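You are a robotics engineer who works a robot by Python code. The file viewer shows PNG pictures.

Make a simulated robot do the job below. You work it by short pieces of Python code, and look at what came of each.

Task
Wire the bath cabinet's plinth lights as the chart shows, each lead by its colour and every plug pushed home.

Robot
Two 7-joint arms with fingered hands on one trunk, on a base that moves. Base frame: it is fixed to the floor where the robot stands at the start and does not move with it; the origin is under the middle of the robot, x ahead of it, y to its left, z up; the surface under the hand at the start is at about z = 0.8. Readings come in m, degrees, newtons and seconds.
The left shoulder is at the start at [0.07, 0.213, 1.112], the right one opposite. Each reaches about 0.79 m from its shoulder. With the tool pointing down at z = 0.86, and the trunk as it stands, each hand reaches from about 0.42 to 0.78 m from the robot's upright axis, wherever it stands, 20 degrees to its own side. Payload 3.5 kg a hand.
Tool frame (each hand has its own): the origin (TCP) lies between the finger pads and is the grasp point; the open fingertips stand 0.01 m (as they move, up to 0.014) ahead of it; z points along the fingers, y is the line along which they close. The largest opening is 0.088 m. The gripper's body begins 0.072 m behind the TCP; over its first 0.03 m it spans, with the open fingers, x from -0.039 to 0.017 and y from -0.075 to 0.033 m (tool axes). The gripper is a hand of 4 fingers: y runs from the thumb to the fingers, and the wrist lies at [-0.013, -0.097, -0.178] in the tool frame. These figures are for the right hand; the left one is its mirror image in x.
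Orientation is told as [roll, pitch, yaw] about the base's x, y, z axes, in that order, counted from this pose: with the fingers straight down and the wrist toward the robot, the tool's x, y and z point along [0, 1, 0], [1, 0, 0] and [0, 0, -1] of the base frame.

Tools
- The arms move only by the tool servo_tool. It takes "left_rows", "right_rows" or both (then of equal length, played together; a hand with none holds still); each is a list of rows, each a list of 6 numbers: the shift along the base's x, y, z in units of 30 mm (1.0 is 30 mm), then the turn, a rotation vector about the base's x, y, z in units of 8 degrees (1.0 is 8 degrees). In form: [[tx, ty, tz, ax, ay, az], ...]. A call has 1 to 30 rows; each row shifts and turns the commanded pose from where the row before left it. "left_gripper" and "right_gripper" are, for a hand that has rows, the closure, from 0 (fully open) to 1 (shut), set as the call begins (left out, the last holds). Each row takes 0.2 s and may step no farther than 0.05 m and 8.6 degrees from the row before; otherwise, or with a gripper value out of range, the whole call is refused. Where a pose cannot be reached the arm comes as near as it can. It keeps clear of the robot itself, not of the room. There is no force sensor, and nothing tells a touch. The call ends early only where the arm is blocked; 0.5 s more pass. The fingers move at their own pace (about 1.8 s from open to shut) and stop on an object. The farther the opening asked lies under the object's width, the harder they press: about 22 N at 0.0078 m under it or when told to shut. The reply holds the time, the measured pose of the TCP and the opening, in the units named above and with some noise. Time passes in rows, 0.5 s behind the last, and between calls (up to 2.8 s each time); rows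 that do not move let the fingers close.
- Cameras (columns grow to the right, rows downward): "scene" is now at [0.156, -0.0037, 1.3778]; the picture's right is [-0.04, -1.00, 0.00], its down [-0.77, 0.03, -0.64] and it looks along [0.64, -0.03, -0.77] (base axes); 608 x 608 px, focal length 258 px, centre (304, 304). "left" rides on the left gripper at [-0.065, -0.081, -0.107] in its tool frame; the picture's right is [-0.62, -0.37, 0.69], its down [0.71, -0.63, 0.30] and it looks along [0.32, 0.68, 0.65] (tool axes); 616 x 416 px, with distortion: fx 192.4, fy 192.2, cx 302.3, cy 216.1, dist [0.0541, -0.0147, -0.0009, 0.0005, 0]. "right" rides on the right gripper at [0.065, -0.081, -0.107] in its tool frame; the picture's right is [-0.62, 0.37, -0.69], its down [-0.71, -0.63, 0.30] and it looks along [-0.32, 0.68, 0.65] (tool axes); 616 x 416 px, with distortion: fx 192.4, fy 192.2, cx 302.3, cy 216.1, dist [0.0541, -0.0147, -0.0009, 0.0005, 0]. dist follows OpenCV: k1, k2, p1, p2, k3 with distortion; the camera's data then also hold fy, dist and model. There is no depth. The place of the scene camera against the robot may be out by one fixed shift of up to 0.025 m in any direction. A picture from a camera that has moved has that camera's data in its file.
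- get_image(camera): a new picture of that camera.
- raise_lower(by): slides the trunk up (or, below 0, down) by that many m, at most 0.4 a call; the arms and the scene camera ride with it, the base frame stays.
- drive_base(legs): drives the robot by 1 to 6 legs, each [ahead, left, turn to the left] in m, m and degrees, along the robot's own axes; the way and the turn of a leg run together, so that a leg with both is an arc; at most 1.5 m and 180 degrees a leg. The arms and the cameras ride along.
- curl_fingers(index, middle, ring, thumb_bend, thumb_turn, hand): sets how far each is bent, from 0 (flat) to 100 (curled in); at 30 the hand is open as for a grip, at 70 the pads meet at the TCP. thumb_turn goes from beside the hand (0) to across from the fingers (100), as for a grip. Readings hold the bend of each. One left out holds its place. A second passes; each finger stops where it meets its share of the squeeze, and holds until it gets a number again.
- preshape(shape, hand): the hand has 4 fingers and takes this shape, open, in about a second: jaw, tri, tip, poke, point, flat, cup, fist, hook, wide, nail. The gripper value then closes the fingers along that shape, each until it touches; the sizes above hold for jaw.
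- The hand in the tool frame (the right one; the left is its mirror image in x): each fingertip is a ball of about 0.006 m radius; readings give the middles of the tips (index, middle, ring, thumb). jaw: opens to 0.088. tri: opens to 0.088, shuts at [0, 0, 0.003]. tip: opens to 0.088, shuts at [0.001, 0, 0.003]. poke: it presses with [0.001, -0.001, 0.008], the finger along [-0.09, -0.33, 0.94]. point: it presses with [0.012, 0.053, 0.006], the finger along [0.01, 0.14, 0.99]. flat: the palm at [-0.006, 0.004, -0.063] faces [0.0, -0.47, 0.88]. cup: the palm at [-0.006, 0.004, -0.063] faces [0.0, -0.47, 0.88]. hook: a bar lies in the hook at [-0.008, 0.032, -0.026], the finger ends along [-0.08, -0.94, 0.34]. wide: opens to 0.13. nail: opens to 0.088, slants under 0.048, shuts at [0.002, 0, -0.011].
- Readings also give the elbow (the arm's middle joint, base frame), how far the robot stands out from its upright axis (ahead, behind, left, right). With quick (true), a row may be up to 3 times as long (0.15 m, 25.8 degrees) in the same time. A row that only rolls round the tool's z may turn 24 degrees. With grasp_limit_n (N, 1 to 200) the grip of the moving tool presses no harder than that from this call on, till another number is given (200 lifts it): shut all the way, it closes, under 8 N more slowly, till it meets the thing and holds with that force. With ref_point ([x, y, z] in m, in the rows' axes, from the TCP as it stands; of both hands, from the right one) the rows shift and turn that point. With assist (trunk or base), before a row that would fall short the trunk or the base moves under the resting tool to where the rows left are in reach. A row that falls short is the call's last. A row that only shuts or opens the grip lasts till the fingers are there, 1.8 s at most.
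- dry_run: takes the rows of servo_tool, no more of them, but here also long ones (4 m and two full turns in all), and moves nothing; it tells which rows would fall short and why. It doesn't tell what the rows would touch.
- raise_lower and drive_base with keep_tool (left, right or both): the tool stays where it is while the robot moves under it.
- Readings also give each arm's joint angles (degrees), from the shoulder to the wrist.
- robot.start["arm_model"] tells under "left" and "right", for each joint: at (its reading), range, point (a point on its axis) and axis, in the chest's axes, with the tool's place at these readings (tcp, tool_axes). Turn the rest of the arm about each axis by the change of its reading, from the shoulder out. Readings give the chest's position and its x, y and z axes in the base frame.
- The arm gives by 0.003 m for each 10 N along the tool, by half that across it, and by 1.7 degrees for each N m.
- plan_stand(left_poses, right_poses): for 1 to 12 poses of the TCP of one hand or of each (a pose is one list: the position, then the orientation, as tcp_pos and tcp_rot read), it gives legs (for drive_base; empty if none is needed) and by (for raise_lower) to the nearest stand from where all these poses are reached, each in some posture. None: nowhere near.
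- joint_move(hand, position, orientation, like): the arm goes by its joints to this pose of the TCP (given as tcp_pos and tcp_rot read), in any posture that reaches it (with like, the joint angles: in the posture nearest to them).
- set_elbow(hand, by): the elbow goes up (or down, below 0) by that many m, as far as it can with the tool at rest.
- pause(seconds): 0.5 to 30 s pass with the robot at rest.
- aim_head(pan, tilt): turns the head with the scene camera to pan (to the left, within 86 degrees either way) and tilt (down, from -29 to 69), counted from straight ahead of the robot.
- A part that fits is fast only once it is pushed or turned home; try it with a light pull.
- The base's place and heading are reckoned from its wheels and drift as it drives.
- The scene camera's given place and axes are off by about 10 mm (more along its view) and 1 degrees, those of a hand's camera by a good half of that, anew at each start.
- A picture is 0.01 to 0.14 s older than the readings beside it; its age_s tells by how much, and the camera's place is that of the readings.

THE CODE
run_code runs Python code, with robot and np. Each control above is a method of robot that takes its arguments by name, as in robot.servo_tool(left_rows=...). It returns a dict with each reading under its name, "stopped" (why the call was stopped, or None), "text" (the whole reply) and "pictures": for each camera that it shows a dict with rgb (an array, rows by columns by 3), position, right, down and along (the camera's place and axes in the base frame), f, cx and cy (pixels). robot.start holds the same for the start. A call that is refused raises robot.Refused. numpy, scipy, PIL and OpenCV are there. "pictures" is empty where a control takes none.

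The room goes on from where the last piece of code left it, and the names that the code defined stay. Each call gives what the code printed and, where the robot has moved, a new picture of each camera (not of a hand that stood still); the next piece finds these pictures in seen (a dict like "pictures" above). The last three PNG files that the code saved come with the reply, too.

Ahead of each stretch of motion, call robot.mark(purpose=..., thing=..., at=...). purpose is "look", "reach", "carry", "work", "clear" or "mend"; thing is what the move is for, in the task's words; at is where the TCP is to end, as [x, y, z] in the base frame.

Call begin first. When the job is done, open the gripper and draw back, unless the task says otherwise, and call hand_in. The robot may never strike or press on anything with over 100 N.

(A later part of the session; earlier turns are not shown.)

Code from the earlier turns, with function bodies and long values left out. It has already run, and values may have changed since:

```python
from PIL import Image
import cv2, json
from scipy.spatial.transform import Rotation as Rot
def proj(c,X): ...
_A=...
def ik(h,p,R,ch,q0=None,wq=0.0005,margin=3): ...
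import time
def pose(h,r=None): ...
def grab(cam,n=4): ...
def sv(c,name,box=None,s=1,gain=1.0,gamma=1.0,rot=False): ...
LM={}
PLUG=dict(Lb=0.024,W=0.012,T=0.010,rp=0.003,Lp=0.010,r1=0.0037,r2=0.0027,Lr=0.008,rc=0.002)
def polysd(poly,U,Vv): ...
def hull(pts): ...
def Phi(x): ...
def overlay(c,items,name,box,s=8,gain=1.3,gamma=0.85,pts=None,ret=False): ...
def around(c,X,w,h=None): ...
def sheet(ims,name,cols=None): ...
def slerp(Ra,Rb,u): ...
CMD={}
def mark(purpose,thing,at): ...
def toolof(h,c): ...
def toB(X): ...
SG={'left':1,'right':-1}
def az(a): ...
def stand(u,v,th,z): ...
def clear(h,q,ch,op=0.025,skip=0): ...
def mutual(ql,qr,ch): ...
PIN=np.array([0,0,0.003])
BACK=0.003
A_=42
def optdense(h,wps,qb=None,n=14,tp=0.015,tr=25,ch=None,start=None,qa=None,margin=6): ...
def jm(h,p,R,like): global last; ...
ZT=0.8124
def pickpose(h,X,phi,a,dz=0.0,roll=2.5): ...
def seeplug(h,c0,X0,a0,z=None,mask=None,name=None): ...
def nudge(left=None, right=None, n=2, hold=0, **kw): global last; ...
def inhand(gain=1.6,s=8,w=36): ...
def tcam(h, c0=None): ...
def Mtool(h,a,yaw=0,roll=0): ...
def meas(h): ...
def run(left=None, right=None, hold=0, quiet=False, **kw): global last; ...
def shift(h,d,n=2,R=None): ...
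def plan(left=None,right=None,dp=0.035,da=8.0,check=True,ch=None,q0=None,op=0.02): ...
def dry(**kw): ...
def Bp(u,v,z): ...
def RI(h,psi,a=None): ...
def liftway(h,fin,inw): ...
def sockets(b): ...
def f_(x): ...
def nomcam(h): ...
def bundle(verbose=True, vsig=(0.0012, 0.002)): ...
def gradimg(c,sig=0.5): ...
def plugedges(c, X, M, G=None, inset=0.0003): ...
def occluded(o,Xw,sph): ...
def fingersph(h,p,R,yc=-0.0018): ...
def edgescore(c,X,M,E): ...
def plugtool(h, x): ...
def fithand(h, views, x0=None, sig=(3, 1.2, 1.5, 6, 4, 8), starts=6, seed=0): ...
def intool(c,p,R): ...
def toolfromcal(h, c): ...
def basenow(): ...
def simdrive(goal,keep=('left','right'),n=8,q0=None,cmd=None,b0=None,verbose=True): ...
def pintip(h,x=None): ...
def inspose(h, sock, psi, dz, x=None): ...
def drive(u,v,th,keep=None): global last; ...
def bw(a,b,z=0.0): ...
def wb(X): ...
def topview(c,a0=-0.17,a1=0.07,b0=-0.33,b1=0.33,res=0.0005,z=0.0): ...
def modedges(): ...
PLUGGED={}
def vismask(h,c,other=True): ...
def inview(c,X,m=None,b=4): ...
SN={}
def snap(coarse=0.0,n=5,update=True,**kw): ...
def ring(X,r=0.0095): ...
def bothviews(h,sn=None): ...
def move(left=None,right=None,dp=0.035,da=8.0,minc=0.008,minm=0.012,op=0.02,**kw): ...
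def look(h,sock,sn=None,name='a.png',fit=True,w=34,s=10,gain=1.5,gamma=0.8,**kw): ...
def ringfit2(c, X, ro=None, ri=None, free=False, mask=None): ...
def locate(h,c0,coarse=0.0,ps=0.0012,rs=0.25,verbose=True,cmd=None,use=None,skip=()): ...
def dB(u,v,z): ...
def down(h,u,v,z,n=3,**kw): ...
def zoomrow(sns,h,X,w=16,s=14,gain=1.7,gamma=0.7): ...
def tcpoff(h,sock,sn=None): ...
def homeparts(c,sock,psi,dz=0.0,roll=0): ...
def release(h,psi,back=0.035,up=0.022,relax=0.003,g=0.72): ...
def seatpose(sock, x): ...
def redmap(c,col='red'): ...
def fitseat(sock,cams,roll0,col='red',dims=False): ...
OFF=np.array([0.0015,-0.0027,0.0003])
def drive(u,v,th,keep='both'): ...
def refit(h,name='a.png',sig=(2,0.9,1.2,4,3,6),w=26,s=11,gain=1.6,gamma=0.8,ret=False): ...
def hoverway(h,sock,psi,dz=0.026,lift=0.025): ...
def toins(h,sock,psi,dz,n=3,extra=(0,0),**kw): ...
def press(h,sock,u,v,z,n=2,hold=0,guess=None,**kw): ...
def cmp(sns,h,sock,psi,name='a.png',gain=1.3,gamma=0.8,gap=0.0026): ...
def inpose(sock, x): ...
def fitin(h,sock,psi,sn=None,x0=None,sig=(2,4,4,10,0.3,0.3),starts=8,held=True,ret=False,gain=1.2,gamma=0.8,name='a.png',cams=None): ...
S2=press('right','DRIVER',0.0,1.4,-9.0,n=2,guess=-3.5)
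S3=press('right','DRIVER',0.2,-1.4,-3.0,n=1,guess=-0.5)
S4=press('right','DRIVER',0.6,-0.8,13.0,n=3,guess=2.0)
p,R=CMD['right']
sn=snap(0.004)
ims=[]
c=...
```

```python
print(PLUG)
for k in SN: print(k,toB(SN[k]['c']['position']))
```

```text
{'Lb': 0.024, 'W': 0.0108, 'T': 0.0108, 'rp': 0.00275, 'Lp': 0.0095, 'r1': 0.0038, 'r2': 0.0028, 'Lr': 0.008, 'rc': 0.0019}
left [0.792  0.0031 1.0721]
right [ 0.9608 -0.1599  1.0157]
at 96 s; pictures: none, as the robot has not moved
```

```python
from scipy.ndimage import gaussian_filter
PG=dict(Lb=24.0,W=10.8,re=1.3,rp=2.75,Lp=9.5,r1=3.8,r2=2.8,Lr=8.0,rc=1.9)
def raydirs(c,U,Vv):
    pts=np.stack([U.ravel(),Vv.ravel()],1).astype(float)
    if 'dist' in c and c['dist'] is not None:
        K=np.array([[c['f'],0,c['cx']],[0,c['fy'],c['cy']],[0,0,1.]]);n=cv2.undistortPointsIter(pts[:,None],K,np.array(c['dist'],float),None,None,(3,30,1e-9))[:,0]
    else: n=(pts-[c['cx'],c['cy']])/c['f']
    d=n[:,:1]*c['right']+n[:,1:]*c['down']+c['along'];return d/np.linalg.norm(d,axis=1)[:,None]
def sd_box(p,hs,r):
    q=np.abs(p)-(hs-r);m=np.maximum(q,0);l=np.sqrt((m*m).sum(1));mx=q.max(1)
    g=np.where((l>1e-6)[:,None],m/(l[:,None]+1e-12),(q==mx[:,None]))*np.sign(p);return l+np.minimum(mx,0)-r,g
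def sd_cone(p,a0,a1,r0,r1,r=0.4):
    rr=np.hypot(p[:,1],p[:,2])+1e-9;k=(r1-r0)/(a1-a0);cs=1/np.hypot(1,k)
    q=np.stack([np.abs(p[:,0]-(a0+a1)/2)-(abs(a1-a0)/2-r),(rr-(r0+k*(p[:,0]-a0)))*cs+r],1);m=np.maximum(q,0);l=np.hypot(m[:,0],m[:,1]);mx=q.max(1)
    g=np.where((l>1e-6)[:,None],m/(l[:,None]+1e-12),(q==mx[:,None]))
    return l+np.minimum(mx,0)-r,np.stack([g[:,0]*np.sign(p[:,0]-(a0+a1)/2)-g[:,1]*k*cs,g[:,1]*cs*p[:,1]/rr,g[:,1]*cs*p[:,2]/rr],1)
def trace(o,d,f,cen,rad,px,axr):
    n=len(d);cov=np.zeros(n);T=np.full(n,1e4);N=np.zeros((n,3));tc=d@(cen-o)
    cr=np.hypot(d[:,1],d[:,2])+1e-9
    k=np.where((((cen-o)**2).sum()-tc**2<(rad+3*px)**2)&(np.abs(d[:,1]*o[2]-d[:,2]*o[1])/cr<axr+3*px))[0]
    if not len(k): return cov,T,N
    dd=d[k];lo=tc[k]-rad;hi=tc[k]+rad;t=lo.copy()
    for i in range(9):
        m=(lo+hi)/2;s,g=f(o+dd*m[:,None]);up=(g*dd).sum(1)<0;lo=np.where(up,m,lo);hi=np.where(up,hi,m)
    tm=(lo+hi)/2;s,g=f(o+dd*tm[:,None]);cov[k]=Phi(-s/px)
    for i in range(5):
        s,g=f(o+dd*t[:,None]);t=np.minimum(t+s/np.maximum(-(g*dd).sum(1),0.02),tm)
    T[k]=t;N[k]=f(o+dd*t[:,None])[1];return cov,T,N
def plugray(o,D,X,M,G,px,cable=8.0):
    # o, X in m ; returns for body, relief, cable, pin: coverage, depth (mm), normal (world)
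    ol=M.T@(o-X)*1000;d=D@M;h=G['Lb']/2;hs=np.array([h,G['W']/2,G['W']/2]);out=[]
    parts=[(lambda p:sd_box(p,hs,G['re']),0,np.linalg.norm(hs),G['W']*0.71),
      (lambda p:sd_cone(p,-h+0.5,-h-G['Lr'],G['r1']+0.06,G['r2']),-h-G['Lr']/2,G['Lr']/2+3,G['r1']),
      (lambda p:sd_cone(p,-h-G['Lr']+0.5,-h-G['Lr']-cable,G['rc'],G['rc']),-h-G['Lr']-cable/2,cable/2+2,G['rc']),
      (lambda p:sd_cone(p,h-0.5,h+G['Lp'],G['rp'],G['rp'],1.0),h+G['Lp']/2,G['Lp']/2+2.5,G['rp'])]
    for f,a,rad,axr in parts:
        cv_,T,N=trace(ol,d,f,np.array([a,0,0.]),rad,px,axr);out.append([cv_,T,N@M.T])
    return out
class View:
    def __init__(s,c,pts,pad=4,sph=(),ss=None,wmask=None):
        uv=proj(c,pts);H,W_=c['rgb'].shape[:2];s.c=c;s.dist=np.linalg.norm(pts.mean(0)-c['position'])
        s.mm=np.linalg.norm(raydirs(c,np.array([uv[:,0].mean()+.7]),np.array([uv[:,1].mean()+.7]))-raydirs(c,np.array([uv[:,0].mean()]),np.array([uv[:,1].mean()])))*s.dist*1000
        s.ss=ss or (2 if s.mm>0.55 else 1);s.u0,s.v0=[max(int(a)-pad,0) for a in uv.min(0)];s.u1=min(int(uv[:,0].max())+pad+1,W_);s.v1=min(int(uv[:,1].max())+pad+1,H)
        g=lambda a,b:(np.arange((b-a)*s.ss)+.5)/s.ss-.5+a
        U,Vv=np.meshgrid(g(s.u0,s.u1),g(s.v0,s.v1));s.shape=U.shape;s.D=raydirs(c,U,Vv);s.Du=raydirs(c,U+1,Vv)-s.D;s.Dv=raydirs(c,U,Vv+1)-s.D
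        s.I=np.asarray(c['rgb'],float)[s.v0:s.v1,s.u0:s.u1].reshape(-1,3);U,Vv=np.meshgrid(np.arange(s.u0,s.u1),np.arange(s.v0,s.v1));s.U,s.V=U.ravel().astype(float),Vv.ravel().astype(float)
        hl=hull(uv);s.w=Phi((polysd(hl,s.U,s.V).min(-1)+pad-1)/0.7);s.gx=(s.U-s.U.mean())/30;s.gy=(s.V-s.V.mean())/30;s.D1=raydirs(c,s.U,s.V)
        for cen,r_ in sph:
            v=cen-c['position'];t=s.D1@v;s.w=s.w*Phi((np.sqrt(np.maximum(v@v-t*t,0))-r_)*1000/s.mm-0.5)
        if wmask is not None: s.w=s.w*wmask[s.V.astype(int),s.U.astype(int)]
    def down(s,B,sig):
        B=np.stack(B,0).reshape((-1,)+s.shape);B=gaussian_filter(B,(0,sig*s.ss,sig*s.ss),mode='nearest')
        if s.ss>1: B=B.reshape(len(B),s.shape[0]//s.ss,s.ss,s.shape[1]//s.ss,s.ss).mean((2,4))
        return B.reshape(len(B),-1).T
    def model(s,X,M,G,S=None,sh=(0,0),sig=0.7,ro=9.1):
        D=s.D-s.Du*sh[0]-s.Dv*sh[1];o=s.c['position'];px=s.mm/s.ss*0.45;P_=plugray(o,D,X,M,G,px)
        if S is not None:
            tg=(S[2]-o[2])/D[:,2]*1000;P_[3][0]=P_[3][0]*Phi((tg-P_[3][1])/(px*2))
        vis=[]
        for i,a in enumerate(P_):
            v=a[0]
            for j,b in enumerate(P_):
                if j!=i: v=v*(1-b[0]*Phi((a[1]-b[1])/(px*1.5)))
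            vis.append(v)
        tot=sum(vis);al=1-np.prod([1-a[0] for a in P_],0);vis=[v*al/(tot+1e-9) for v in vis];bg=1-al
        N=sum(v[:,None]*a[2] for v,a in zip(vis[:3],P_[:3]));col=vis[0]+vis[1]+vis[2];Nn=N/(col[:,None]+1e-6)
        ax=((o+D*np.minimum(P_[0][1],600)[:,None]/1000-X)@M[:,0]*1000/12).clip(-1,1)*vis[0]
        B=[col,N[:,0],N[:,1],N[:,2],N[:,0]*Nn[:,1],N[:,0]*Nn[:,2],N[:,1]*Nn[:,2],N[:,0]*Nn[:,0],N[:,2]*Nn[:,2],ax,ax*np.abs(ax),vis[1]+vis[2],vis[3],bg]
        if S is not None:
            Q=(o+D*tg[:,None]/1000-S)*1000;r=np.hypot(Q[:,0],Q[:,1])+1e-9;e=Q[:,:2]/r[:,None];gr=np.hypot(1,(e*D[:,:2]).sum(1)/D[:,2])*px
            rg=Phi((ro-r)/gr)*bg;hole=Phi((3.4-r)/gr)*bg;ao=np.exp(-r*r/2/8**2);qb=Q[:,:2]/10
            B+=[rg,hole,rg*qb[:,0],rg*qb[:,1],rg*np.exp(-r*r/2/4.5**2),(bg-rg)*ao,(bg-rg)*ao*qb[:,0],(bg-rg)*ao*qb[:,1]]
        A=s.down(B,sig);A=np.c_[A,A[:,13]*s.gx,A[:,13]*s.gy];w=s.w.copy()
        for it in range(2):
            Aw=A*w[:,None];k=np.linalg.solve(Aw.T@A+np.eye(A.shape[1])*0.03,Aw.T@s.I);e=A@k-s.I;w=s.w/(1+(e*e).mean(1)/8**2)
        s.fit=A@k;s.k=k;e=e*np.sqrt(np.log1p((e*e).mean(1)/8**2)/((e*e).mean(1)+1e-9))[:,None]*np.sqrt(s.w)[:,None]
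        return e.ravel()
    def show(s,sc=None,gain=1.2,gamma=0.8):
        sh=(s.v1-s.v0,s.u1-s.u0,3);sc=sc or max(2,int(400/sh[0]));f=lambda a:Image.fromarray((np.clip(a.reshape(sh)/255*gain,0,1)**gamma*255).astype(np.uint8)).resize((sh[1]*sc,sh[0]*sc),Image.BICUBIC)
        return [f(s.I),f(s.fit*s.w[:,None]+(1-s.w[:,None])*s.I*0.4)]
def gn(f,x0,steps,n=12):
    x=np.array(x0,float);r=f(x);lam=1e-3;steps=np.array(steps,float)
    for it in range(n):
        J=np.stack([f(x+np.eye(len(x))[i]*steps[i])-r for i in range(len(x))],1);H=J.T@J;g=J.T@r;ok=False
        for k in range(5):
            dx=-np.linalg.solve(H+lam*np.diag(np.diag(H))+1e-9*np.eye(len(x)),g)*steps;r2=f(x+dx)
            if r2@r2<r@r:
                r3=f(x+2*dx)
                if r3@r3<r2@r2: dx=2*dx;r2=r3
                ok=True;break
            lam=lam*8+1e-3
        if not ok: break
        imp=r@r-r2@r2;x=x+dx;r=r2;lam/=4
        if imp<0.02+2e-4*(r@r): break
    return x,f(x),np.sqrt(np.diag(np.linalg.inv(H+1e-9*np.eye(len(x)))))*steps
def seat2(sock,cams,roll0,gap0=1.0,dims=False,sph=(),G=None,leansd=2.5,show=True,name='a.png',ret=False):
    G0=dict(G or PG);S=LM[sock];Vs=[View(c,np.vstack([ring(S,0.0105),ring(S+[0,0,0.027],0.0078),ring(S+[0,0,0.036],0.0035)]),4,sph) for c in cams]
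    dk=['Lb','W','re','r1','r2','Lr'] if dims else [];nc=len(cams)
    x0=np.r_[gap0,0,0,roll0,[0,0,0.75]*nc,[G0[k] for k in dk]]
    def f(x):
        G_=dict(G0);G_.update(zip(dk,x[4+3*nc:]));X,M=inpose(sock,[x[0],x[1],x[2],x[3],0,0]);X=X-M[:,0]*(G_['Lb']/1000-PLUG['Lb'])/2
        return np.concatenate([v.model(X,M,G_,S,x[4+3*i:6+3*i],abs(x[6+3*i])) for i,v in enumerate(Vs)]+[x[1:3]/leansd*2]+[np.r_[x[4+3*i:6+3*i]*v.mm/1.0*2,(x[6+3*i]-0.75)*8] for i,v in enumerate(Vs)]+[(x[4+3*nc:]-x0[4+3*nc:])*2])
    x,r,sd=gn(f,x0,np.r_[0.15,0.4,0.4,1.5,[0.12,0.12,0.05]*nc,[0.1]*len(dk)])
    print(sock,'gap %.2f lean u %.1f v %.1f roll %.0f'%tuple(x[:4]),'sd',sd[:3].round(2),'shift',x[4:4+3*nc].round(2),dict(zip(dk,x[4+3*nc:].round(2))),'cost',round(r@r))
    ims=sum([v.show() for v in Vs],[])
    if ret: return x,ims
    if show: sheet(ims,name)
    return x
t0=time.time()
cams=[SN[k]['c'] for k in('right','left')]
x1,i1=seat2('IN',cams,-66,2.0,dims=True,ret=True);print(time.time()-t0)
x2,i2=seat2('DRIVER',cams,52,1.0,dims=True,ret=True);print(time.time()-t0)
sheet(i1+i2,'a.png',4)
```

```text
IN gap 2.11 lean u 1.9 v 5.2 roll -64 sd [0.07 0.11 0.1 ] shift [0.35 0.45 0.83 0.18 0.77 0.77] {'Lb': np.float64(24.27), 'W': np.float64(12.17), 're': np.float64(2.11), 'r1': np.float64(4.23), 'r2': np.float64(2.98), 'Lr': np.float64(9.89)} cost 5598
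12.19696855545044
DRIVER gap 6.20 lean u -0.7 v 1.7 roll 59 sd [0.12 0.18 0.05] shift [ 0.67  4.3   0.64 -0.74  2.57  0.45] {'Lb': np.float64(24.75), 'W': np.float64(11.59), 're': np.float64(2.33), 'r1': np.float64(3.87), 'r2': np.float64(2.21), 'Lr': np.float64(10.58)} cost 4246
18.182324171066284
at 96 s; pictures: a.png
```

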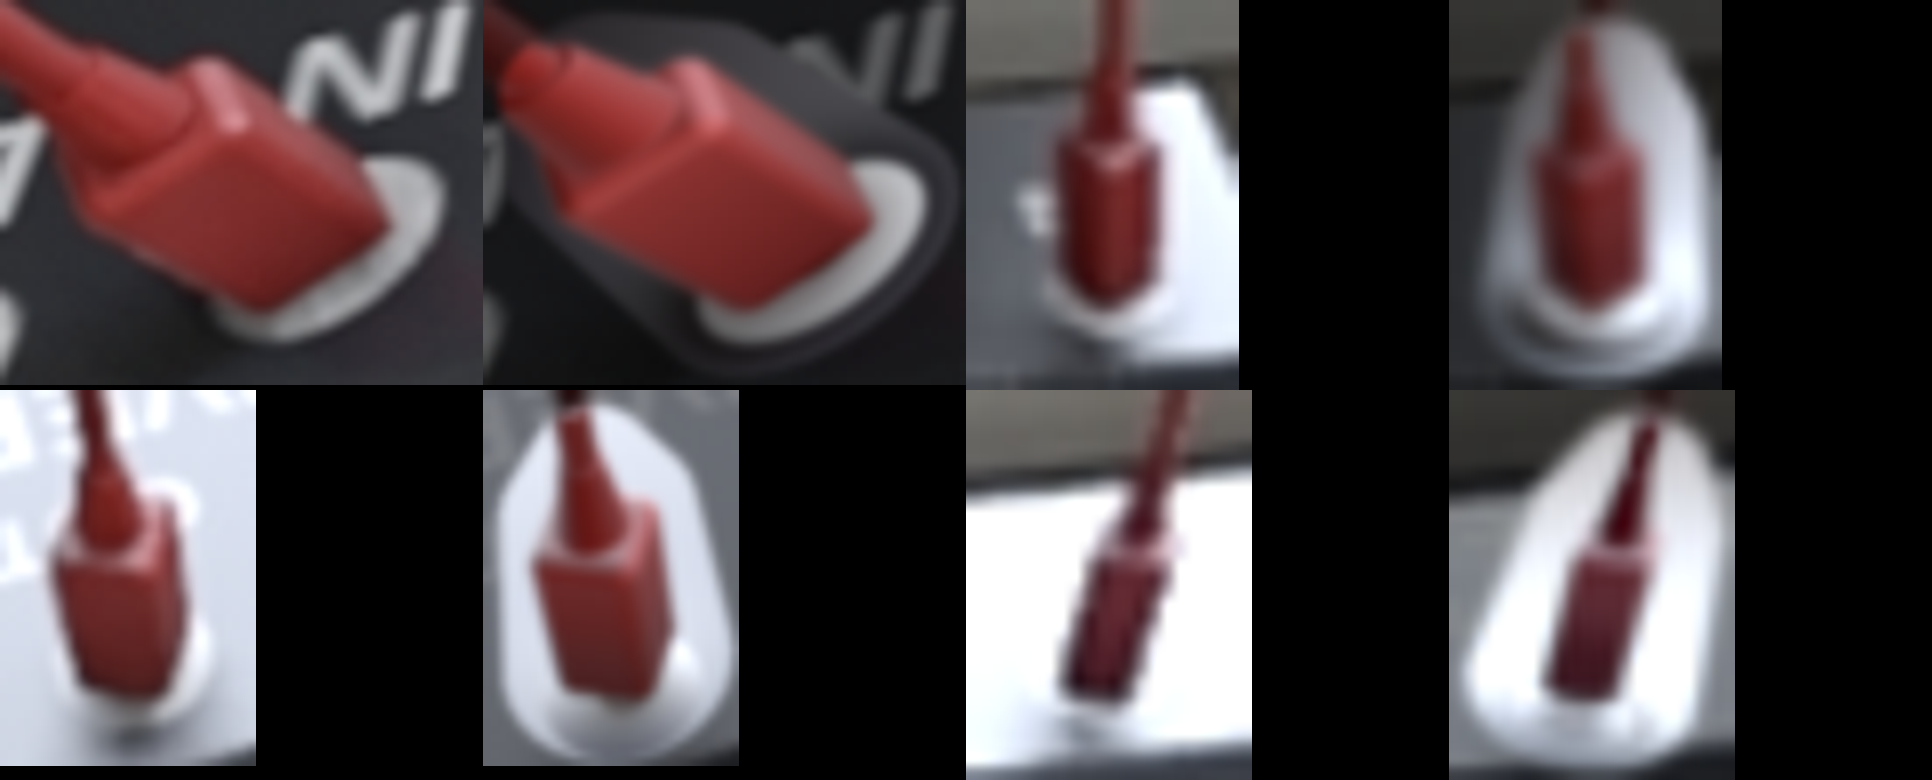

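```python
PG.update(W=12.0,re=2.0,r1=4.1,r2=2.8,Lr=9.6)
cR=locate('right',grab('right',16));cL=locate('left',grab('left',16))
def stretchim(c,X,w,s,lo,hi,items=()):
    c2=dict(c);c2['rgb']=np.clip((np.asarray(c['rgb'],float)-lo)/(hi-lo)*255,0,255);return overlay(c2,list(items),'',around(c,X,w),s,gain=1,gamma=1,ret=True)
S=LM['DRIVER'];ims=[]
for cc_,w,s,lo,hi in((cR['c'],18,18,120,215),(cL['c'],12,27,150,255)):
    ims.append(stretchim(cc_,S+[0,0,.003],w,s,lo,hi));ims.append(stretchim(cc_,S+[0,0,.003],w,s,lo,hi,[proj(cc_,ring(S,0.0091)),proj(cc_,ring(S,0.0005))]))
sheet(ims,'a.png',2)
```

```text
right loc d [-0. -0.  0.] [ 0. -0. -0.] sd [0.17 0.32 0.47] rings DOORL L rms 0.0
left loc d [0. 0. 0.] [-0.    0.   -0.01] sd [0.52 0.53 0.63] rings A DOORL h1 L rms 0.03
at 96 s; pictures: a.png
```

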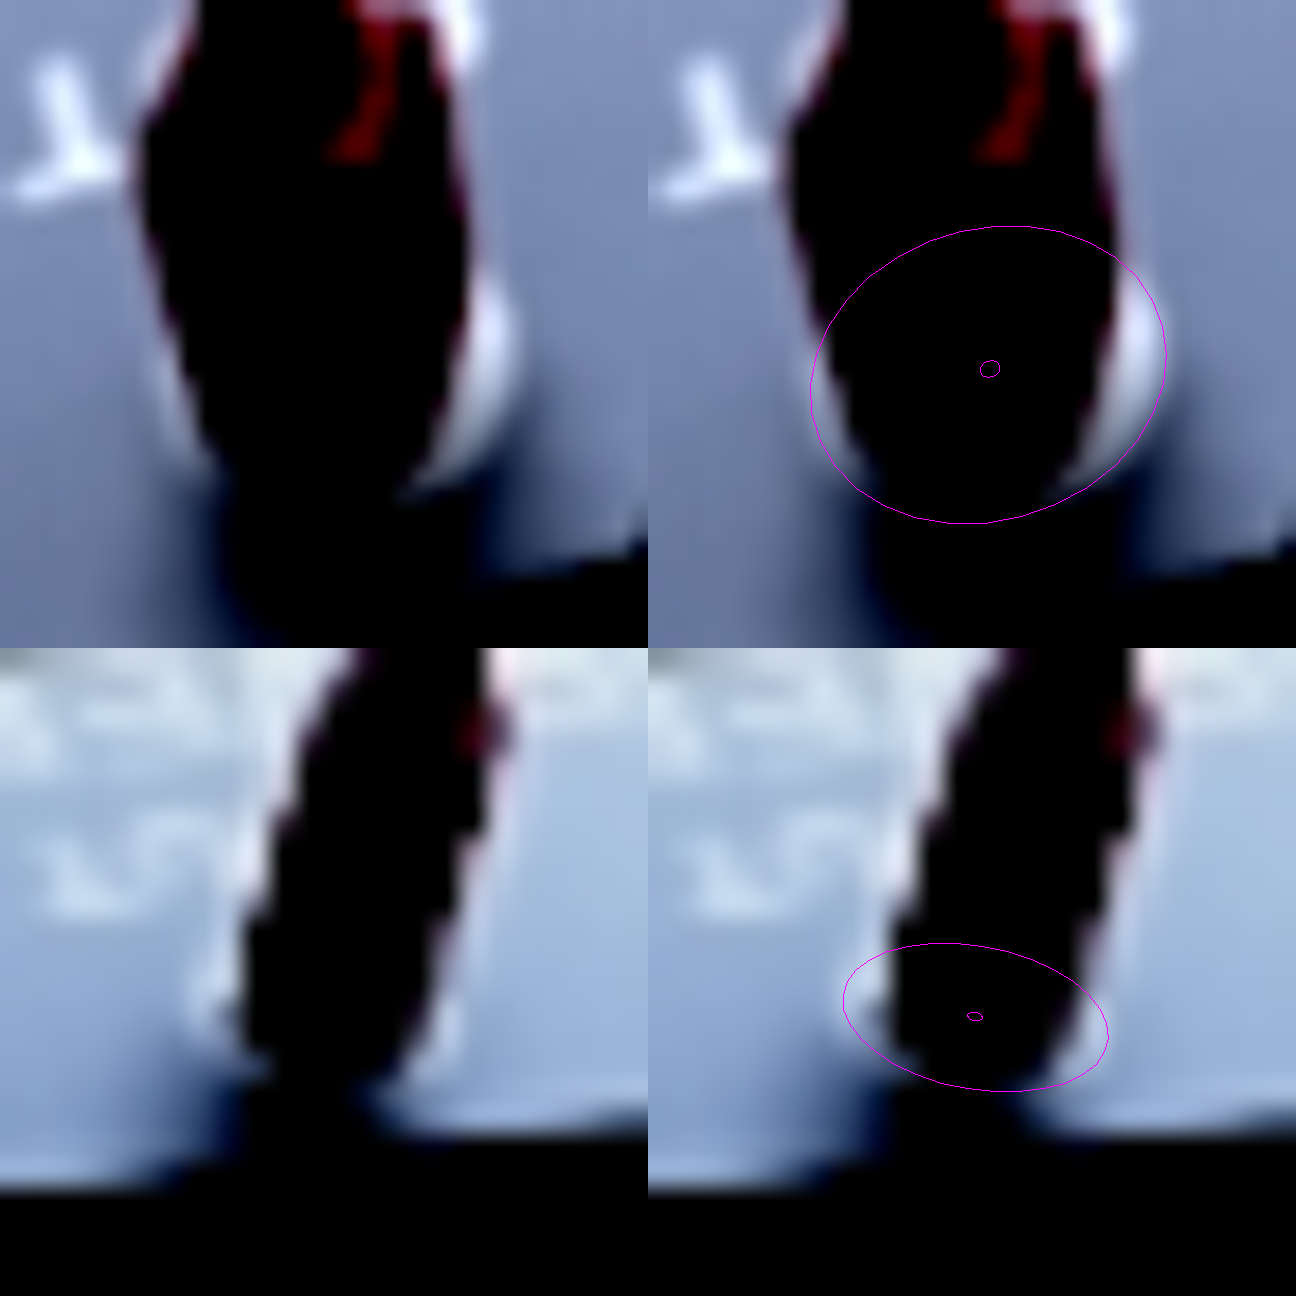

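```python
def seat2(sock,cams,roll0,gap0=1.0,dims=False,sph=(),G=None,leansd=2.5,shw=20,show=True,name='a.png',ret=False):
    G0=dict(G or PG);S=LM[sock];Vs=[View(c,np.vstack([ring(S,0.0100),ring(S+[0,0,0.025],0.0072),ring(S+[0,0,0.034],0.003)]),3,sph) for c in cams]
    dk=['Lb','W','re','r1','r2','Lr'] if dims else [];nc=len(cams)
    x0=np.r_[gap0,0,0,roll0,[0,0,0.7]*nc,[G0[k] for k in dk]]
    def f(x):
        G_=dict(G0);G_.update(zip(dk,x[4+3*nc:]));X,M=inpose(sock,[x[0],x[1],x[2],x[3],0,0]);X=X-M[:,0]*(G_['Lb']/1000-PLUG['Lb'])/2
        return np.concatenate([v.model(X,M,G_,S,x[4+3*i:6+3*i],abs(x[6+3*i])) for i,v in enumerate(Vs)]+[x[1:3]/leansd*2]+[np.r_[x[4+3*i:6+3*i]*v.mm*shw,(x[6+3*i]-0.7)*30] for i,v in enumerate(Vs)]+[(x[4+3*nc:]-x0[4+3*nc:])*5])
    x,r,sd=gn(f,x0,np.r_[0.15,0.4,0.4,1.5,[0.12,0.12,0.05]*nc,[0.1]*len(dk)])
    print(sock,'gap %.2f lean u %.1f v %.1f roll %.0f'%tuple(x[:4]),'sd',sd[:3].round(2),'shift',x[4:4+3*nc].round(2),dict(zip(dk,x[4+3*nc:].round(2).tolist())),'cost',round(r@r))
    ims=sum([v.show() for v in Vs],[])
    if ret: return x,ims
    if show: sheet(ims,name)
    return x
cams=[cR['c'],cL['c']]
x1,i1=seat2('IN',cams,-66,2.0,ret=True)
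x2,i2=seat2('DRIVER',cams,55,1.0,ret=True)
for s_,r_ in(('IN',-66),('DRIVER',55)):
    for c in cams: seat2(s_,[c],r_,1.0,show=False)
    seat2(s_,cams,r_,1.0,dims=True,show=False)
sheet(i1+i2,'a.png',4)
```

```text
IN gap 1.95 lean u 2.7 v 5.7 roll -65 sd [0.05 0.1  0.09] shift [0.31 0.45 0.8  0.06 0.03 0.68] {} cost 3442
DRIVER gap 2.17 lean u -0.8 v 2.0 roll 61 sd [0.1  0.17 0.06] shift [ 0.04  0.48  0.74 -0.02  0.06  0.6 ] {} cost 3309
IN gap 1.33 lean u 4.7 v 7.5 roll -65 sd [0.05 0.12 0.11] shift [0.34 0.39 0.83] {} cost 2399
IN gap 1.77 lean u 3.7 v 1.6 roll -72 sd [0.18 0.57 0.19] shift [-0.05  0.06  0.63] {} cost 912
IN gap 1.84 lean u 2.6 v 6.0 roll -64 sd [0.07 0.12 0.1 ] shift [0.33 0.38 0.81 0.04 0.02 0.68] {'Lb': 24.1, 'W': 12.26, 're': 2.12, 'r1': 4.32, 'r2': 3.04, 'Lr': 9.53} cost 3430
DRIVER gap 1.89 lean u 0.0 v 1.9 roll 61 sd [0.15 0.23 0.06] shift [0.03 0.57 0.72] {} cost 2021
DRIVER gap 2.54 lean u -2.0 v 1.2 roll 59 sd [0.17 0.46 0.3 ] shift [-0.04  0.06  0.55] {} cost 1255
DRIVER gap 1.65 lean u -1.2 v 1.7 roll 59 sd [0.11 0.19 0.05] shift [ 0.    0.56  0.73 -0.    0.1   0.56] {'Lb': 24.4, 'W': 12.03, 're': 2.67, 'r1': 3.73, 'r2': 2.52, 'Lr': 10.04} cost 3148
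at 96 s; pictures: a.png
```

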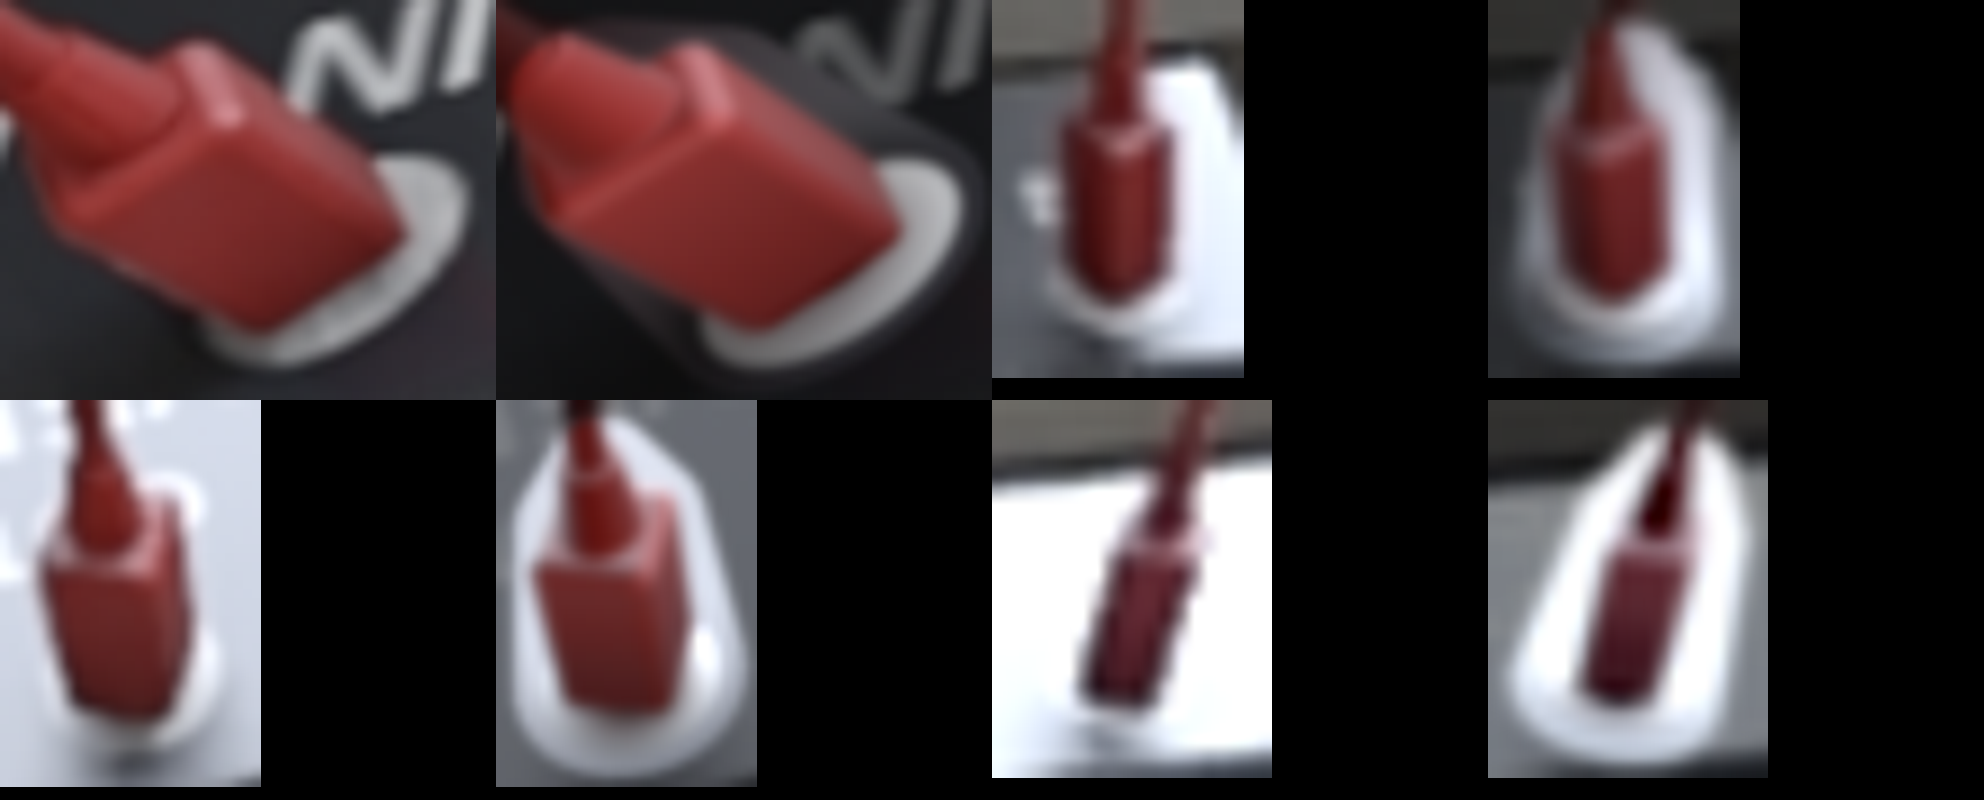

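```python
print(PIN,BACK,ZT,SG,OFF,basenow())
for k in LM: print(k,toB(LM[k]).round(4),end='; ')
```

```text
[0.    0.    0.003] 0.003 0.8124 {'left': 1, 'right': -1} [ 0.0015 -0.0027  0.0003] (np.float64(0.2402217064409804), np.float64(-0.03161980004021896), 15.200000000000001, 1.0968)
A [ 0.9802 -0.1351  0.858 ]; B [ 0.9805 -0.0451  0.858 ]; Ci [0.9808 0.0319 0.858 ]; Co [0.9809 0.0679 0.858 ]; D [0.9812 0.1449 0.858 ]; DIM [1.0701 0.1346 0.858 ]; DIMMER [1.0706 0.2746 0.858 ]; DOORL [ 0.98   -0.2201  0.858 ]; DOORR [0.9817 0.3199 0.858 ]; DRIVER [ 1.0691 -0.1754  0.858 ]; E [0.9815 0.2349 0.858 ]; IN [ 1.0695 -0.0694  0.858 ]; L [ 1.0696 -0.0354  0.858 ]; R [1.0702 0.1686 0.858 ]; aL [0.6913 0.3762 0.8178]; aR [ 0.6994 -0.0686  0.8178]; bL [0.7612 0.2497 0.8178]; bR [ 0.7692 -0.1945  0.8178]; cL [0.794  0.1942 0.8178]; gL [0.5809 0.2982 0.8178]; gR [ 0.5781 -0.1463  0.8178]; h1 [ 1.0697 -0.0014  0.858 ]; h2 [1.0698 0.0326 0.858 ]; h3 [1.0699 0.0666 0.858 ]; h4 [1.07   0.1006 0.858 ]; kN [0.6228 0.7202 0.8179]; oN [0.6042 0.673  0.8198]; redL [0.842  0.3911 0.8178]; redR [ 0.8482 -0.0531  0.8178]; stNL [0.6472 0.6408 0.8157]; yR [ 0.7283 -0.1104  0.8178]; yL [0.7224 0.3337 0.8178]; cR [ 0.8001 -0.2504  0.8178];
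at 96 s; pictures: none, as the robot has not moved
```

```python
print(_A['left'][5].tolist(),_A['right'][5].tolist())
X0H=np.array([2.0,-1.0,0.5,A_,0,0])
def feas(h,p,R,ch,q0):
    q,e,ea=ik(h,p,R,ch,q0,wq=0.0005);rg=_A[h][5];mg=np.minimum(q-rg[:,0],rg[:,1]-q)
    return (e<0.0008 and ea<0.5),q,mg.min()
def grid(h,pose,q0,z=1.096,u=0.24,ths=range(-30,25,5),vs=np.arange(-0.08,0.3,0.04)):
    print('     th '+' '.join('%4d'%t for t in ths))
    for v in vs:
        row=[]
        for th in ths:
            ch=stand(u,v,th,z);ok,q,mg=feas(h,*pose,ch,q0)
            c=clear(h,q,ch,skip=2)[0] if ok else 0
            row.append('   .' if not ok else ('%3d'%q[3]+('!' if c<0.0 else ('m' if mg<6 else ' '))))
        print('v %5.2f '%v+' '.join(row))
print('left L');grid('left',inspose('left','L',-60,-0.015,X0H),[102,10,50,50,19,0,-6])
print('right DOORL');grid('right',inspose('right','DOORL',35,-0.015,X0H),[102,33,43,57,21,16,18])
```

```text
[[-66.0, 170.0], [-21.0, 147.0], [-147.0, 147.0], [2.0, 144.0], [-84.0, 84.0], [-98.0, 98.0], [-172.0, 172.0]] [[-66.0, 170.0], [-21.0, 147.0], [-147.0, 147.0], [2.0, 144.0], [-84.0, 84.0], [-98.0, 98.0], [-172.0, 172.0]]
left L
     th  -30  -25  -20  -15  -10   -5    0    5   10   15   20
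v -0.08  65   59   51   39   17     .    .    .    .    .    .
v -0.04  64   56   47   33     .    .    .    .    .    .    .
v  0.00  60   52   41   20     .    .    .    .    .    .    .
v  0.04  55   45   30     .    .    .    .    .    .    .    .
v  0.08  47   34   11     .    .    .    .    .    .    .    .
v  0.12  35   12     .    .    .    .    .    .    .    .    .
v  0.16  12     .    .    .    .    .    .    .    .    .    .
v  0.20    .    .    .    .    .    .    .    .    .    .    .
v  0.24    .    .    .    .    .    .    .    .    .    .    .
v  0.28    .    .    .    .    .    .    .    .    .    .    .
right DOORL
     th  -30  -25  -20  -15  -10   -5    0    5   10   15   20
v -0.08    .    .    .  29   45   55   64   72   78   84   90 
v -0.04    .    .  11m  34   48   58   67   74   80   86   91 
v  0.00    .    .  11   37   50   60   68   75   81   86   91 
v  0.04    .    .  11   36   50   60   68   74   80   85   89 
v  0.08    .    .    .  34   48   58   66   72   78   83   87 
v  0.12    .    .    .  28   44   55   63   69   75   79   83 
v  0.16    .    .    .  11   37   49   58   64   70   74   78 
v  0.20    .    .    .    .  24   41   51   58   64   68   71 
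v  0.24    .    .    .    .    .  26   40   49   55   60   63 
v  0.28    .    .    .    .    .    .  18   35   43   48   52
at 96 s; pictures: none, as the robot has not moved
```

```python
def pickgrid(L,Rr,z=1.096,u=0.24,ths=range(-25,25,5),vs=np.arange(-0.08,0.2,0.04)):
    PL=pickpose('left',np.r_[LM[L][:2],ZT+0.006],84,A_);PR=pickpose('right',np.r_[LM[Rr][:2],ZT+0.006],-96,A_)
    print('     th '+' '.join('%11d'%t for t in ths))
    for v in vs:
        row=[]
        for th in ths:
            ch=stand(u,v,th,z);o=[]
            for h,P_,q0 in(('left',PL,QP['left']),('right',PR,QP['right'])): o.append(feas(h,*P_,ch,q0))
            row.append('%3s %3s %3d'%tuple([('%d'%a[2] if a[0] else '.') for a in o]+[mutual(o[0][1],o[1][1],ch)*1000]))
        print('v %5.2f '%v+' '.join(row))
ch=stand(0.237,0.11,0,1.096);QP={}
for h,k,a in(('left','yL',84),('right','yR',-96)):
    P_=pickpose(h,np.r_[LM[k][:2],ZT+0.006],a,A_);q,e,ea=ik(h,*P_,ch,last[h+'_joint angles'],wq=0.001);QP[h]=q;print(h,q.round(),e,ea)
pickgrid('yL','yR');pickgrid('cL','cR')
g=grab('scene',8);sv(g,'a.png',(170,270,490,440),5,gain=1.5,gamma=0.85)
```

```text
left [117. -10.  28. 112.  70.  20.  12.] 2.0845475654384693e-06 0.0015412007339110953
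right [115.  -6.  32. 110.  74.  22.   9.] 1.600327764554573e-06 0.0011069734935284742
     th         -25         -20         -15         -10          -5           0           5          10          15          20
v -0.08  13   . 135  15   . 125  17   . 138  20   . 120  23   . 103  27   .  89  30   .  70  25   .  58  21   .  48  17   3  45
v -0.04  10   . 102  13   . 123  15   . 103  18   .  85  22   .  69  26   .  57  26   .  44  21   3  37  17   3  36  12   3  36
v  0.00   8   . 104  11   .  85  14   .  67  18   .  52  22   .  39  24   .  30  21   3  25  17   3  27  12   3  28   7   3  28
v  0.04   7   .  69  10   .  53  14   .  37  17   .  25  18   3  16  19   5  18  16   4  19  12   3  20   7   3  21   4   4  22
v  0.08   8   .  42  11   .  26  14   3  14  14   3  14  14   6  14  15   7  15  11   6  15   7   5  16   3   5  16   3   5  18
v  0.12   9   3  24  11   3  18  11   4  16  11   7  16  12  11  15   9   9  15   6   8  15   3   8  14   3   7  14   3   7  16
v  0.16  10   3  25  10   6  23   9   8  22   9  13  21   8  14  20   4  13  19   3  12  17   3  11  15   .  10  25   .  10  38
v  0.20   8   4  30   8   8  29   7  13  29   7  18  28   4  19  27   3  17  24   .  16  29   .  15  40   .  15  53   .  12  69
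     th         -25         -20         -15         -10          -5           0           5          10          15          20
v -0.08  23   3  75  24   3  73  24   3  39  25   3  29  23   3  28  18   8  28  13  13  28   7  12  28   3  11  28   3  10  30
v -0.04  20   3  70  20   3  40  20   3  29  20   3  27  18   8  27  13  14  27   8  16  27   3  15  27   3  14  28   3  13  33
v  0.00  17   3  44  16   3  32  17   4  28  17   8  28  13  13  29   8  19  29   3  19  29   3  18  29   3  18  32   3  17  48
v  0.04  14   3  37  14   5  32  14   7  31  13  13  32   8  19  33   3  24  33   3  24  31   3  23  33   .  23  51   3  23  80
v  0.08  11   3  35  11   5  34  12  11  35   8  17  36   3  23  37   3  28  35   .  30  42   .  28  61   3  30  86   3  27  85
v  0.12   9   3  37   9   9  39   8  16  40   3  25  44   3  27  39   .  32  53   .  38  72   .  36  95   .  32  93   .  28  99
v  0.16   7   7  41   8  13  43   3  23  49   .  28  50   .  31  64   .  36  82   .  40 104   .  37 108   .  33 109   .  30 130
v  0.20   6  11  45   3  21  51   .  28  59   .  37  79   .  38  94   .  38 112   .  43 117   .  39 123   .  36 138   .  33 163
at 96 s; pictures: a.png
```

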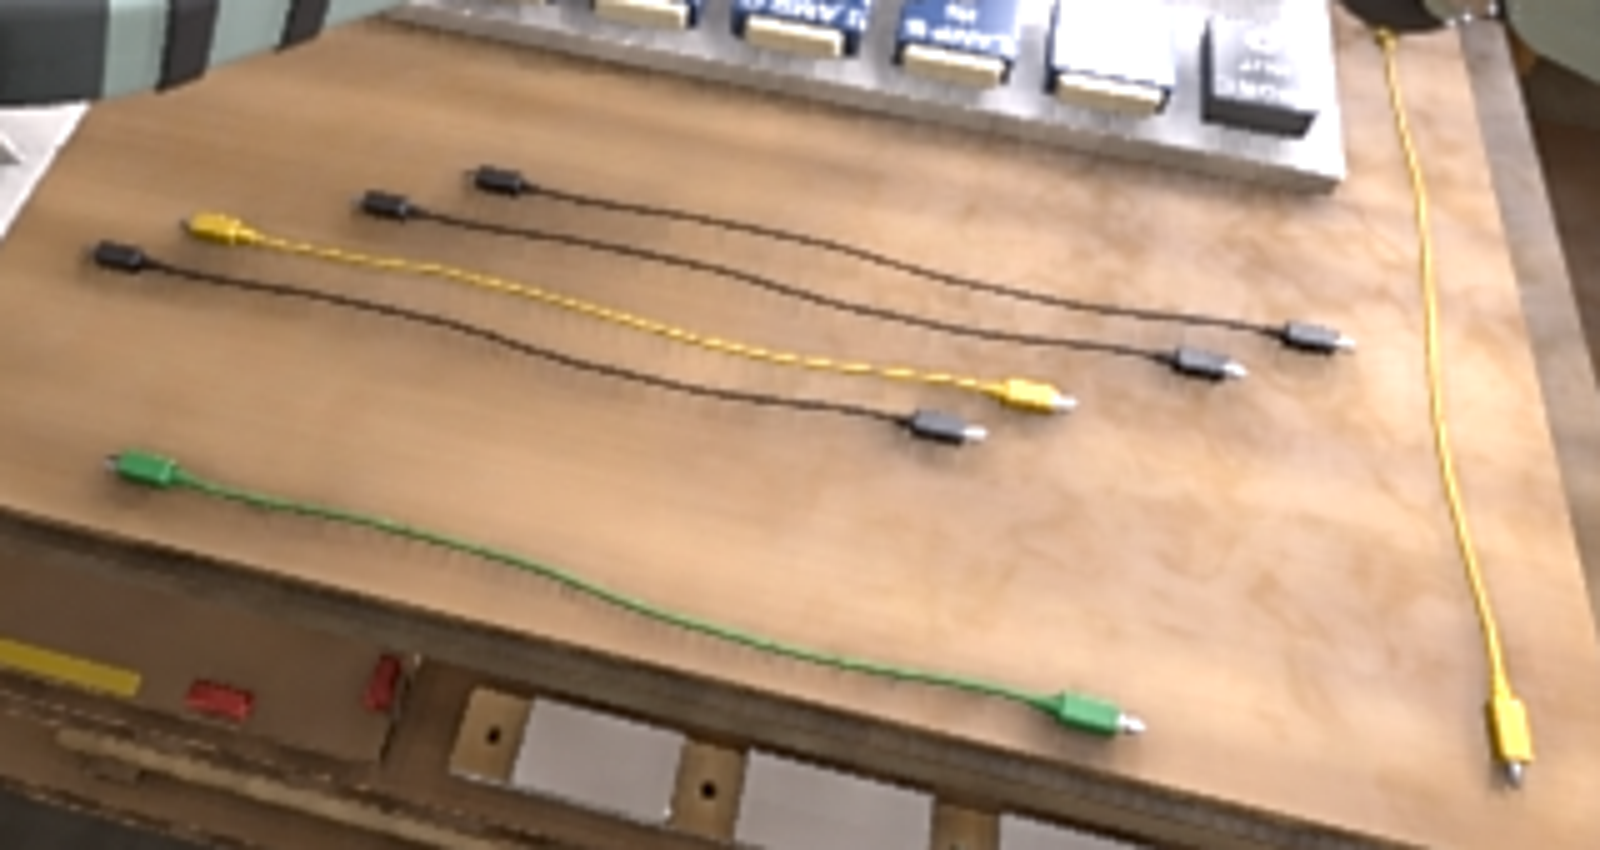

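```python
PL=pickpose('left',np.r_[LM['yL'][:2],ZT+0.006],84,A_);PR=pickpose('right',np.r_[LM['yR'][:2],ZT+0.006],-96,A_)
for st in [basenow(),(0.2,0.0,10,1.096),(0.16,0.05,5,1.096),(0.12,0.11,0,1.096),(0.16,0.11,0,1.096),(0.16,-0.03,15,1.096),(0.14,-0.03,10,1.096),(0.24,-0.03,15,1.16),(0.24,0.11,0,1.2)]:
    ch=stand(*st);o=[]
    for h,P_ in(('left',PL),('right',PR)):
        q,e,ea=ik(h,*P_,ch,last[h+'_joint angles'],wq=0.001);o.append(q);print(np.round(st,2),h,q.round(),round(e,4),clear(h,q,ch,skip=2),end=' | ')
    print(mutual(*o,ch))
w={'left':[(PL[0]+[0,0,0.035],PL[1])],'right':[(PR[0]+[0,0,0.035],PR[1])]}
PS=plan(**w);dry(**PS)
```

```text
[ 0.24 -0.03 15.2   1.1 ] left [116.   1.  26. 103.  55.  33. -18.] 0.0 (0.01, 'table', 3) | [ 0.24 -0.03 15.2   1.1 ] right [114. -13.  35. 106.  81.   5.  22.] 0.0 (0.01, 'table', 3) | 0.038
[ 0.2  0.  10.   1.1] left [115.   1.  26.  98.  57.  29. -18.] 0.0 (0.01, 'table', 3) | [ 0.2  0.  10.   1.1] right [112. -10.  34.  97.  78.  11.   8.] 0.0 (0.01, 'table', 3) | 0.032
[0.16 0.05 5.   1.1 ] left [112.  -1.  27.  90.  60.  23. -17.] 0.0 (0.01, 'table', 3) | [0.16 0.05 5.   1.1 ] right [110.  -7.  32.  88.  72.  15.  -5.] 0.0 (0.01, 'table', 3) | 0.031
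[0.12 0.11 0.   1.1 ] left [109.  -5.  28.  79.  63.  16. -18.] 0.0 (0.01, 'table', 3) | [0.12 0.11 0.   1.1 ] right [107.  -3.  32.  77.  65.  19. -22.] 0.0 (0.01, 'table', 3) | 0.036
[0.16 0.11 0.   1.1 ] left [112.  -5.  29.  91.  66.  19.  -8.] 0.0 (0.01, 'table', 3) | [0.16 0.11 0.   1.1 ] right [111.  -4.  30.  90.  66.  20. -11.] 0.0 (0.01, 'table', 3) | 0.029
[ 0.16 -0.03 15.    1.1 ] left [110.  -2.  26.  80.  48.  23. -32.] 0.0 (0.01, 'table', 3) | [ 0.16 -0.03 15.    1.1 ] right [109.  -8.  32.  87.  77.   9.   2.] 0.0 (0.01, 'table', 3) | 0.039
[ 0.14 -0.03 10.    1.1 ] left [110.   3.  24.  80.  48.  23. -32.] 0.0 (0.01, 'table', 3) | [ 0.14 -0.03 10.    1.1 ] right [106. -13.  32.  75.  75.   7.  -8.] 0.0 (0.01, 'table', 3) | 0.041
[ 0.24 -0.03 15.    1.16] left [105.  -0.  25.  96.  54.  38. -18.] 0.0 (0.01, 'table', 3) | [ 0.24 -0.03 15.    1.16] right [102. -15.  31.  98.  81.  11.  22.] 0.0 (0.01, 'table', 3) | 0.035
[0.24 0.11 0.   1.2 ] left [ 96. -10.  25.  96.  73.  29.  13.] 0.0 (0.01, 'table', 3) | [0.24 0.11 0.   1.2 ] right [95. -8. 28. 95. 75. 31.  9.] 0.0 (0.01, 'table', 3) | 0.009
left rows 13 ikerr [0.    0.001] clear (0.045, 'table', 3, 13) end (0.045, 'table', 3) q [121, 5, 31, 107, 58, 32, -21] min [102, 5, 31, 67, 19, 0, -22] max [124, 12, 68, 107, 58, 32, -5]
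right rows 13 ikerr [0.    0.001] clear (0.032, 'mods', 3, 4) end (0.045, 'table', 3) q [121, -12, 37, 111, 81, 2, 21] min [108, -12, 37, 69, 24, 2, 14] max [121, 40, 44, 111, 81, 26, 21]
mutual (0.042, 13)
every row is in reach
at 96 s; pictures: scene
```

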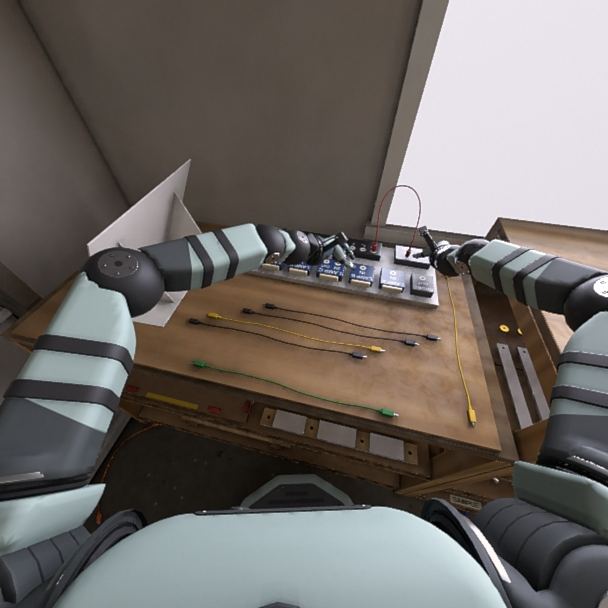

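```python
FR=dict(yaw=0.0,t=np.zeros(3))
def Rz(d): return Rot.from_rotvec([0,0,np.radians(d)]).as_matrix()
def setframe(hs=('left','right'),verbose=True):
    # reported = Rz(yaw) @ mine + t
    ys=[];ps=[]
    for h in hs:
        c=grab(h,2);p,R=toolof(h,c);R2=pose(h)[1];p2=np.array(last[h+'_tcp_pos'])
        ys+=[np.degrees(Rot.from_matrix(a@CMD[h][1].T).as_rotvec()[2]) for a in(R,R2)];ps.append(((p+p2)/2,CMD[h][0]))
    FR['yaw']=float(np.mean(ys));FR['t']=np.mean([a-Rz(FR['yaw'])@b for a,b in ps],0)
    if verbose: print('frame yaw',round(FR['yaw'],2),'off at hands',[((a-b)*1000).round(1).tolist() for a,b in ps],'base',np.round(basenow(),3))
def mine(p): return Rz(-FR['yaw'])@(np.array(p)-FR['t'])
def chest(r=None):
    r=r or last
    return mine(r['chest position']),Rz(-FR['yaw'])@Rot.from_matrix(np.array(r['chest axes']).T).as_matrix()
def basenow():
    x,y,hd=last['robot x, y, heading'];b=toB(mine([x,y,0]));return float(b[0]),float(b[1]),float(hd+6.4-FR['yaw']),float(last['chest position'][2])
def rows_from(poses):
    rows=[];Z=Rz(FR['yaw'])
    for (p0,Ra),(p1,Rb) in zip(poses[:-1],poses[1:]):
        rows.append(list(np.r_[Z@(p1-p0)/0.03,Z@np.degrees(Rot.from_matrix(Rb@Ra.T).as_rotvec())/8]))
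    return [[float(x) for x in r] for r in rows]
def reading(h):
    p,R=toolof(h,grab(h,2));return mine((p+np.array(last[h+'_tcp_pos']))/2),Rz(-FR['yaw'])@slerp(R,pose(h)[1],0.5)
def run(left=None,right=None,hold=0,quiet=False,**kw):
    global last
    PS={'left':left or [CMD['left']],'right':right or [CMD['right']]}
    RW={h:rows_from(PS[h]) for h in PS};n=max(len(RW['left']),len(RW['right']))+hold
    for h in RW: RW[h]+=[[0.]*6]*(n-len(RW[h]))
    for i in range(0,n,30):
        a=dict(kw) if i==0 else {}
        r=robot.servo_tool(left_rows=RW['left'][i:i+30],right_rows=RW['right'][i:i+30],**a)
        if r['stopped']: print('STOPPED',r['stopped']);print(r['text'][:600]);break
    last=r
    for h in PS:
        CMD[h]=PS[h][-1]
        if not quiet:
            p,R=reading(h);print(h,'cmd B',toB(CMD[h][0]).round(4),'read-cmd',((p-CMD[h][0])*1000).round(1),'rot',np.degrees(Rot.from_matrix(R@CMD[h][1].T).as_rotvec()).round(1),'tips',(np.array(r[h+'_fingertips'])[[0,3]]*1000).round(1).tolist(),'q',np.round(r[h+'_joint angles']).astype(int).tolist())
    print('t',r['time']);return r
def drive(u,v,th,keep='both'):
    global last
    u0,v0,t0,_=basenow();dth=th-t0;a=np.radians(t0+dth/2);d=np.array([u-u0,v-v0])
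    leg=np.array([d[0]*np.cos(a)+d[1]*np.sin(a),-d[0]*np.sin(a)+d[1]*np.cos(a)])/np.sinc(dth/360)
    r=robot.drive_base(legs=[[float(leg[0]),float(leg[1]),float(dth)]],**({'keep_tool':keep} if keep else {}));last=r
    print('drive',leg.round(3),round(dth,1),'t',r['time'],'stopped',r['stopped'],np.round(basenow(),3))
    for h in('left','right'):
        p,R=reading(h);print(' ',h,'moved',((p-CMD[h][0])*1000).round(1),np.degrees(Rot.from_matrix(R@CMD[h][1].T).as_rotvec()).round(1),'q',r[h+'_joint angles'])
        if keep not in('both',h): CMD[h]=(p,R)
    return r
setframe()
BACK=0.002
def pickP(h,X,phi,dz=0.0): return pickpose(h,np.r_[np.array(X)[:2],ZT+0.006],phi,A_,dz)
HL=pickP('left',LM['yL'],84,0.035);HR=pickP('right',LM['yR'],-96,0.035)
def via(h,t,f=0.6,z=0.92,fr=None):
    p,R=CMD[h];m=p*(1-f)+t[0]*f;m[2]=z;return (m,slerp(R,t[1],fr or f))
mark('reach','yellow lead',HR[0])
move(left=[via('left',HL,0.65,0.925),HL],right=[via('right',HR,0.55,0.915),HR])
```

```text
frame yaw -0.57 off at hands [[1.5, -6.2, -0.2], [-1.3, -8.8, -0.2]] base [ 0.239 -0.031 15.774  1.097]
left rows 13 ikerr [0.    0.001] clear (0.045, 'table', 3, 13) end (0.045, 'table', 3) q [121, 4, 31, 106, 57, 31, -22] min [102, 4, 31, 66, 19, -1, -23] max [128, 11, 68, 106, 57, 31, -6]
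right rows 13 ikerr [0.    0.001] clear (0.039, 'mods', 7, 1) end (0.045, 'table', 3) q [121, -11, 37, 112, 81, 2, 21] min [108, -11, 37, 69, 24, 2, 11] max [127, 41, 43, 112, 81, 24, 21]
mutual (0.044, 13)
every row is in reach
left cmd B [0.7223 0.3297 0.8556] read-cmd [1.1 4.  3.1] rot [-0.4  0.5 -0. ] tips [[-0.2, 19.0, 2.6], [-0.3, -19.2, 3.1]] q [122, 4, 30, 106, 56, 30, -22]
right cmd B [ 0.7282 -0.1064  0.8556] read-cmd [-1.1  0.4 -1.1] rot [-0.2  0.1  0.4] tips [[-0.3, 18.2, 3.5], [0.0, -18.8, 1.9]] q [124, -15, 33, 113, 74, 0, 23]
t 99.4
at 99 s; pictures: scene, right, left
```

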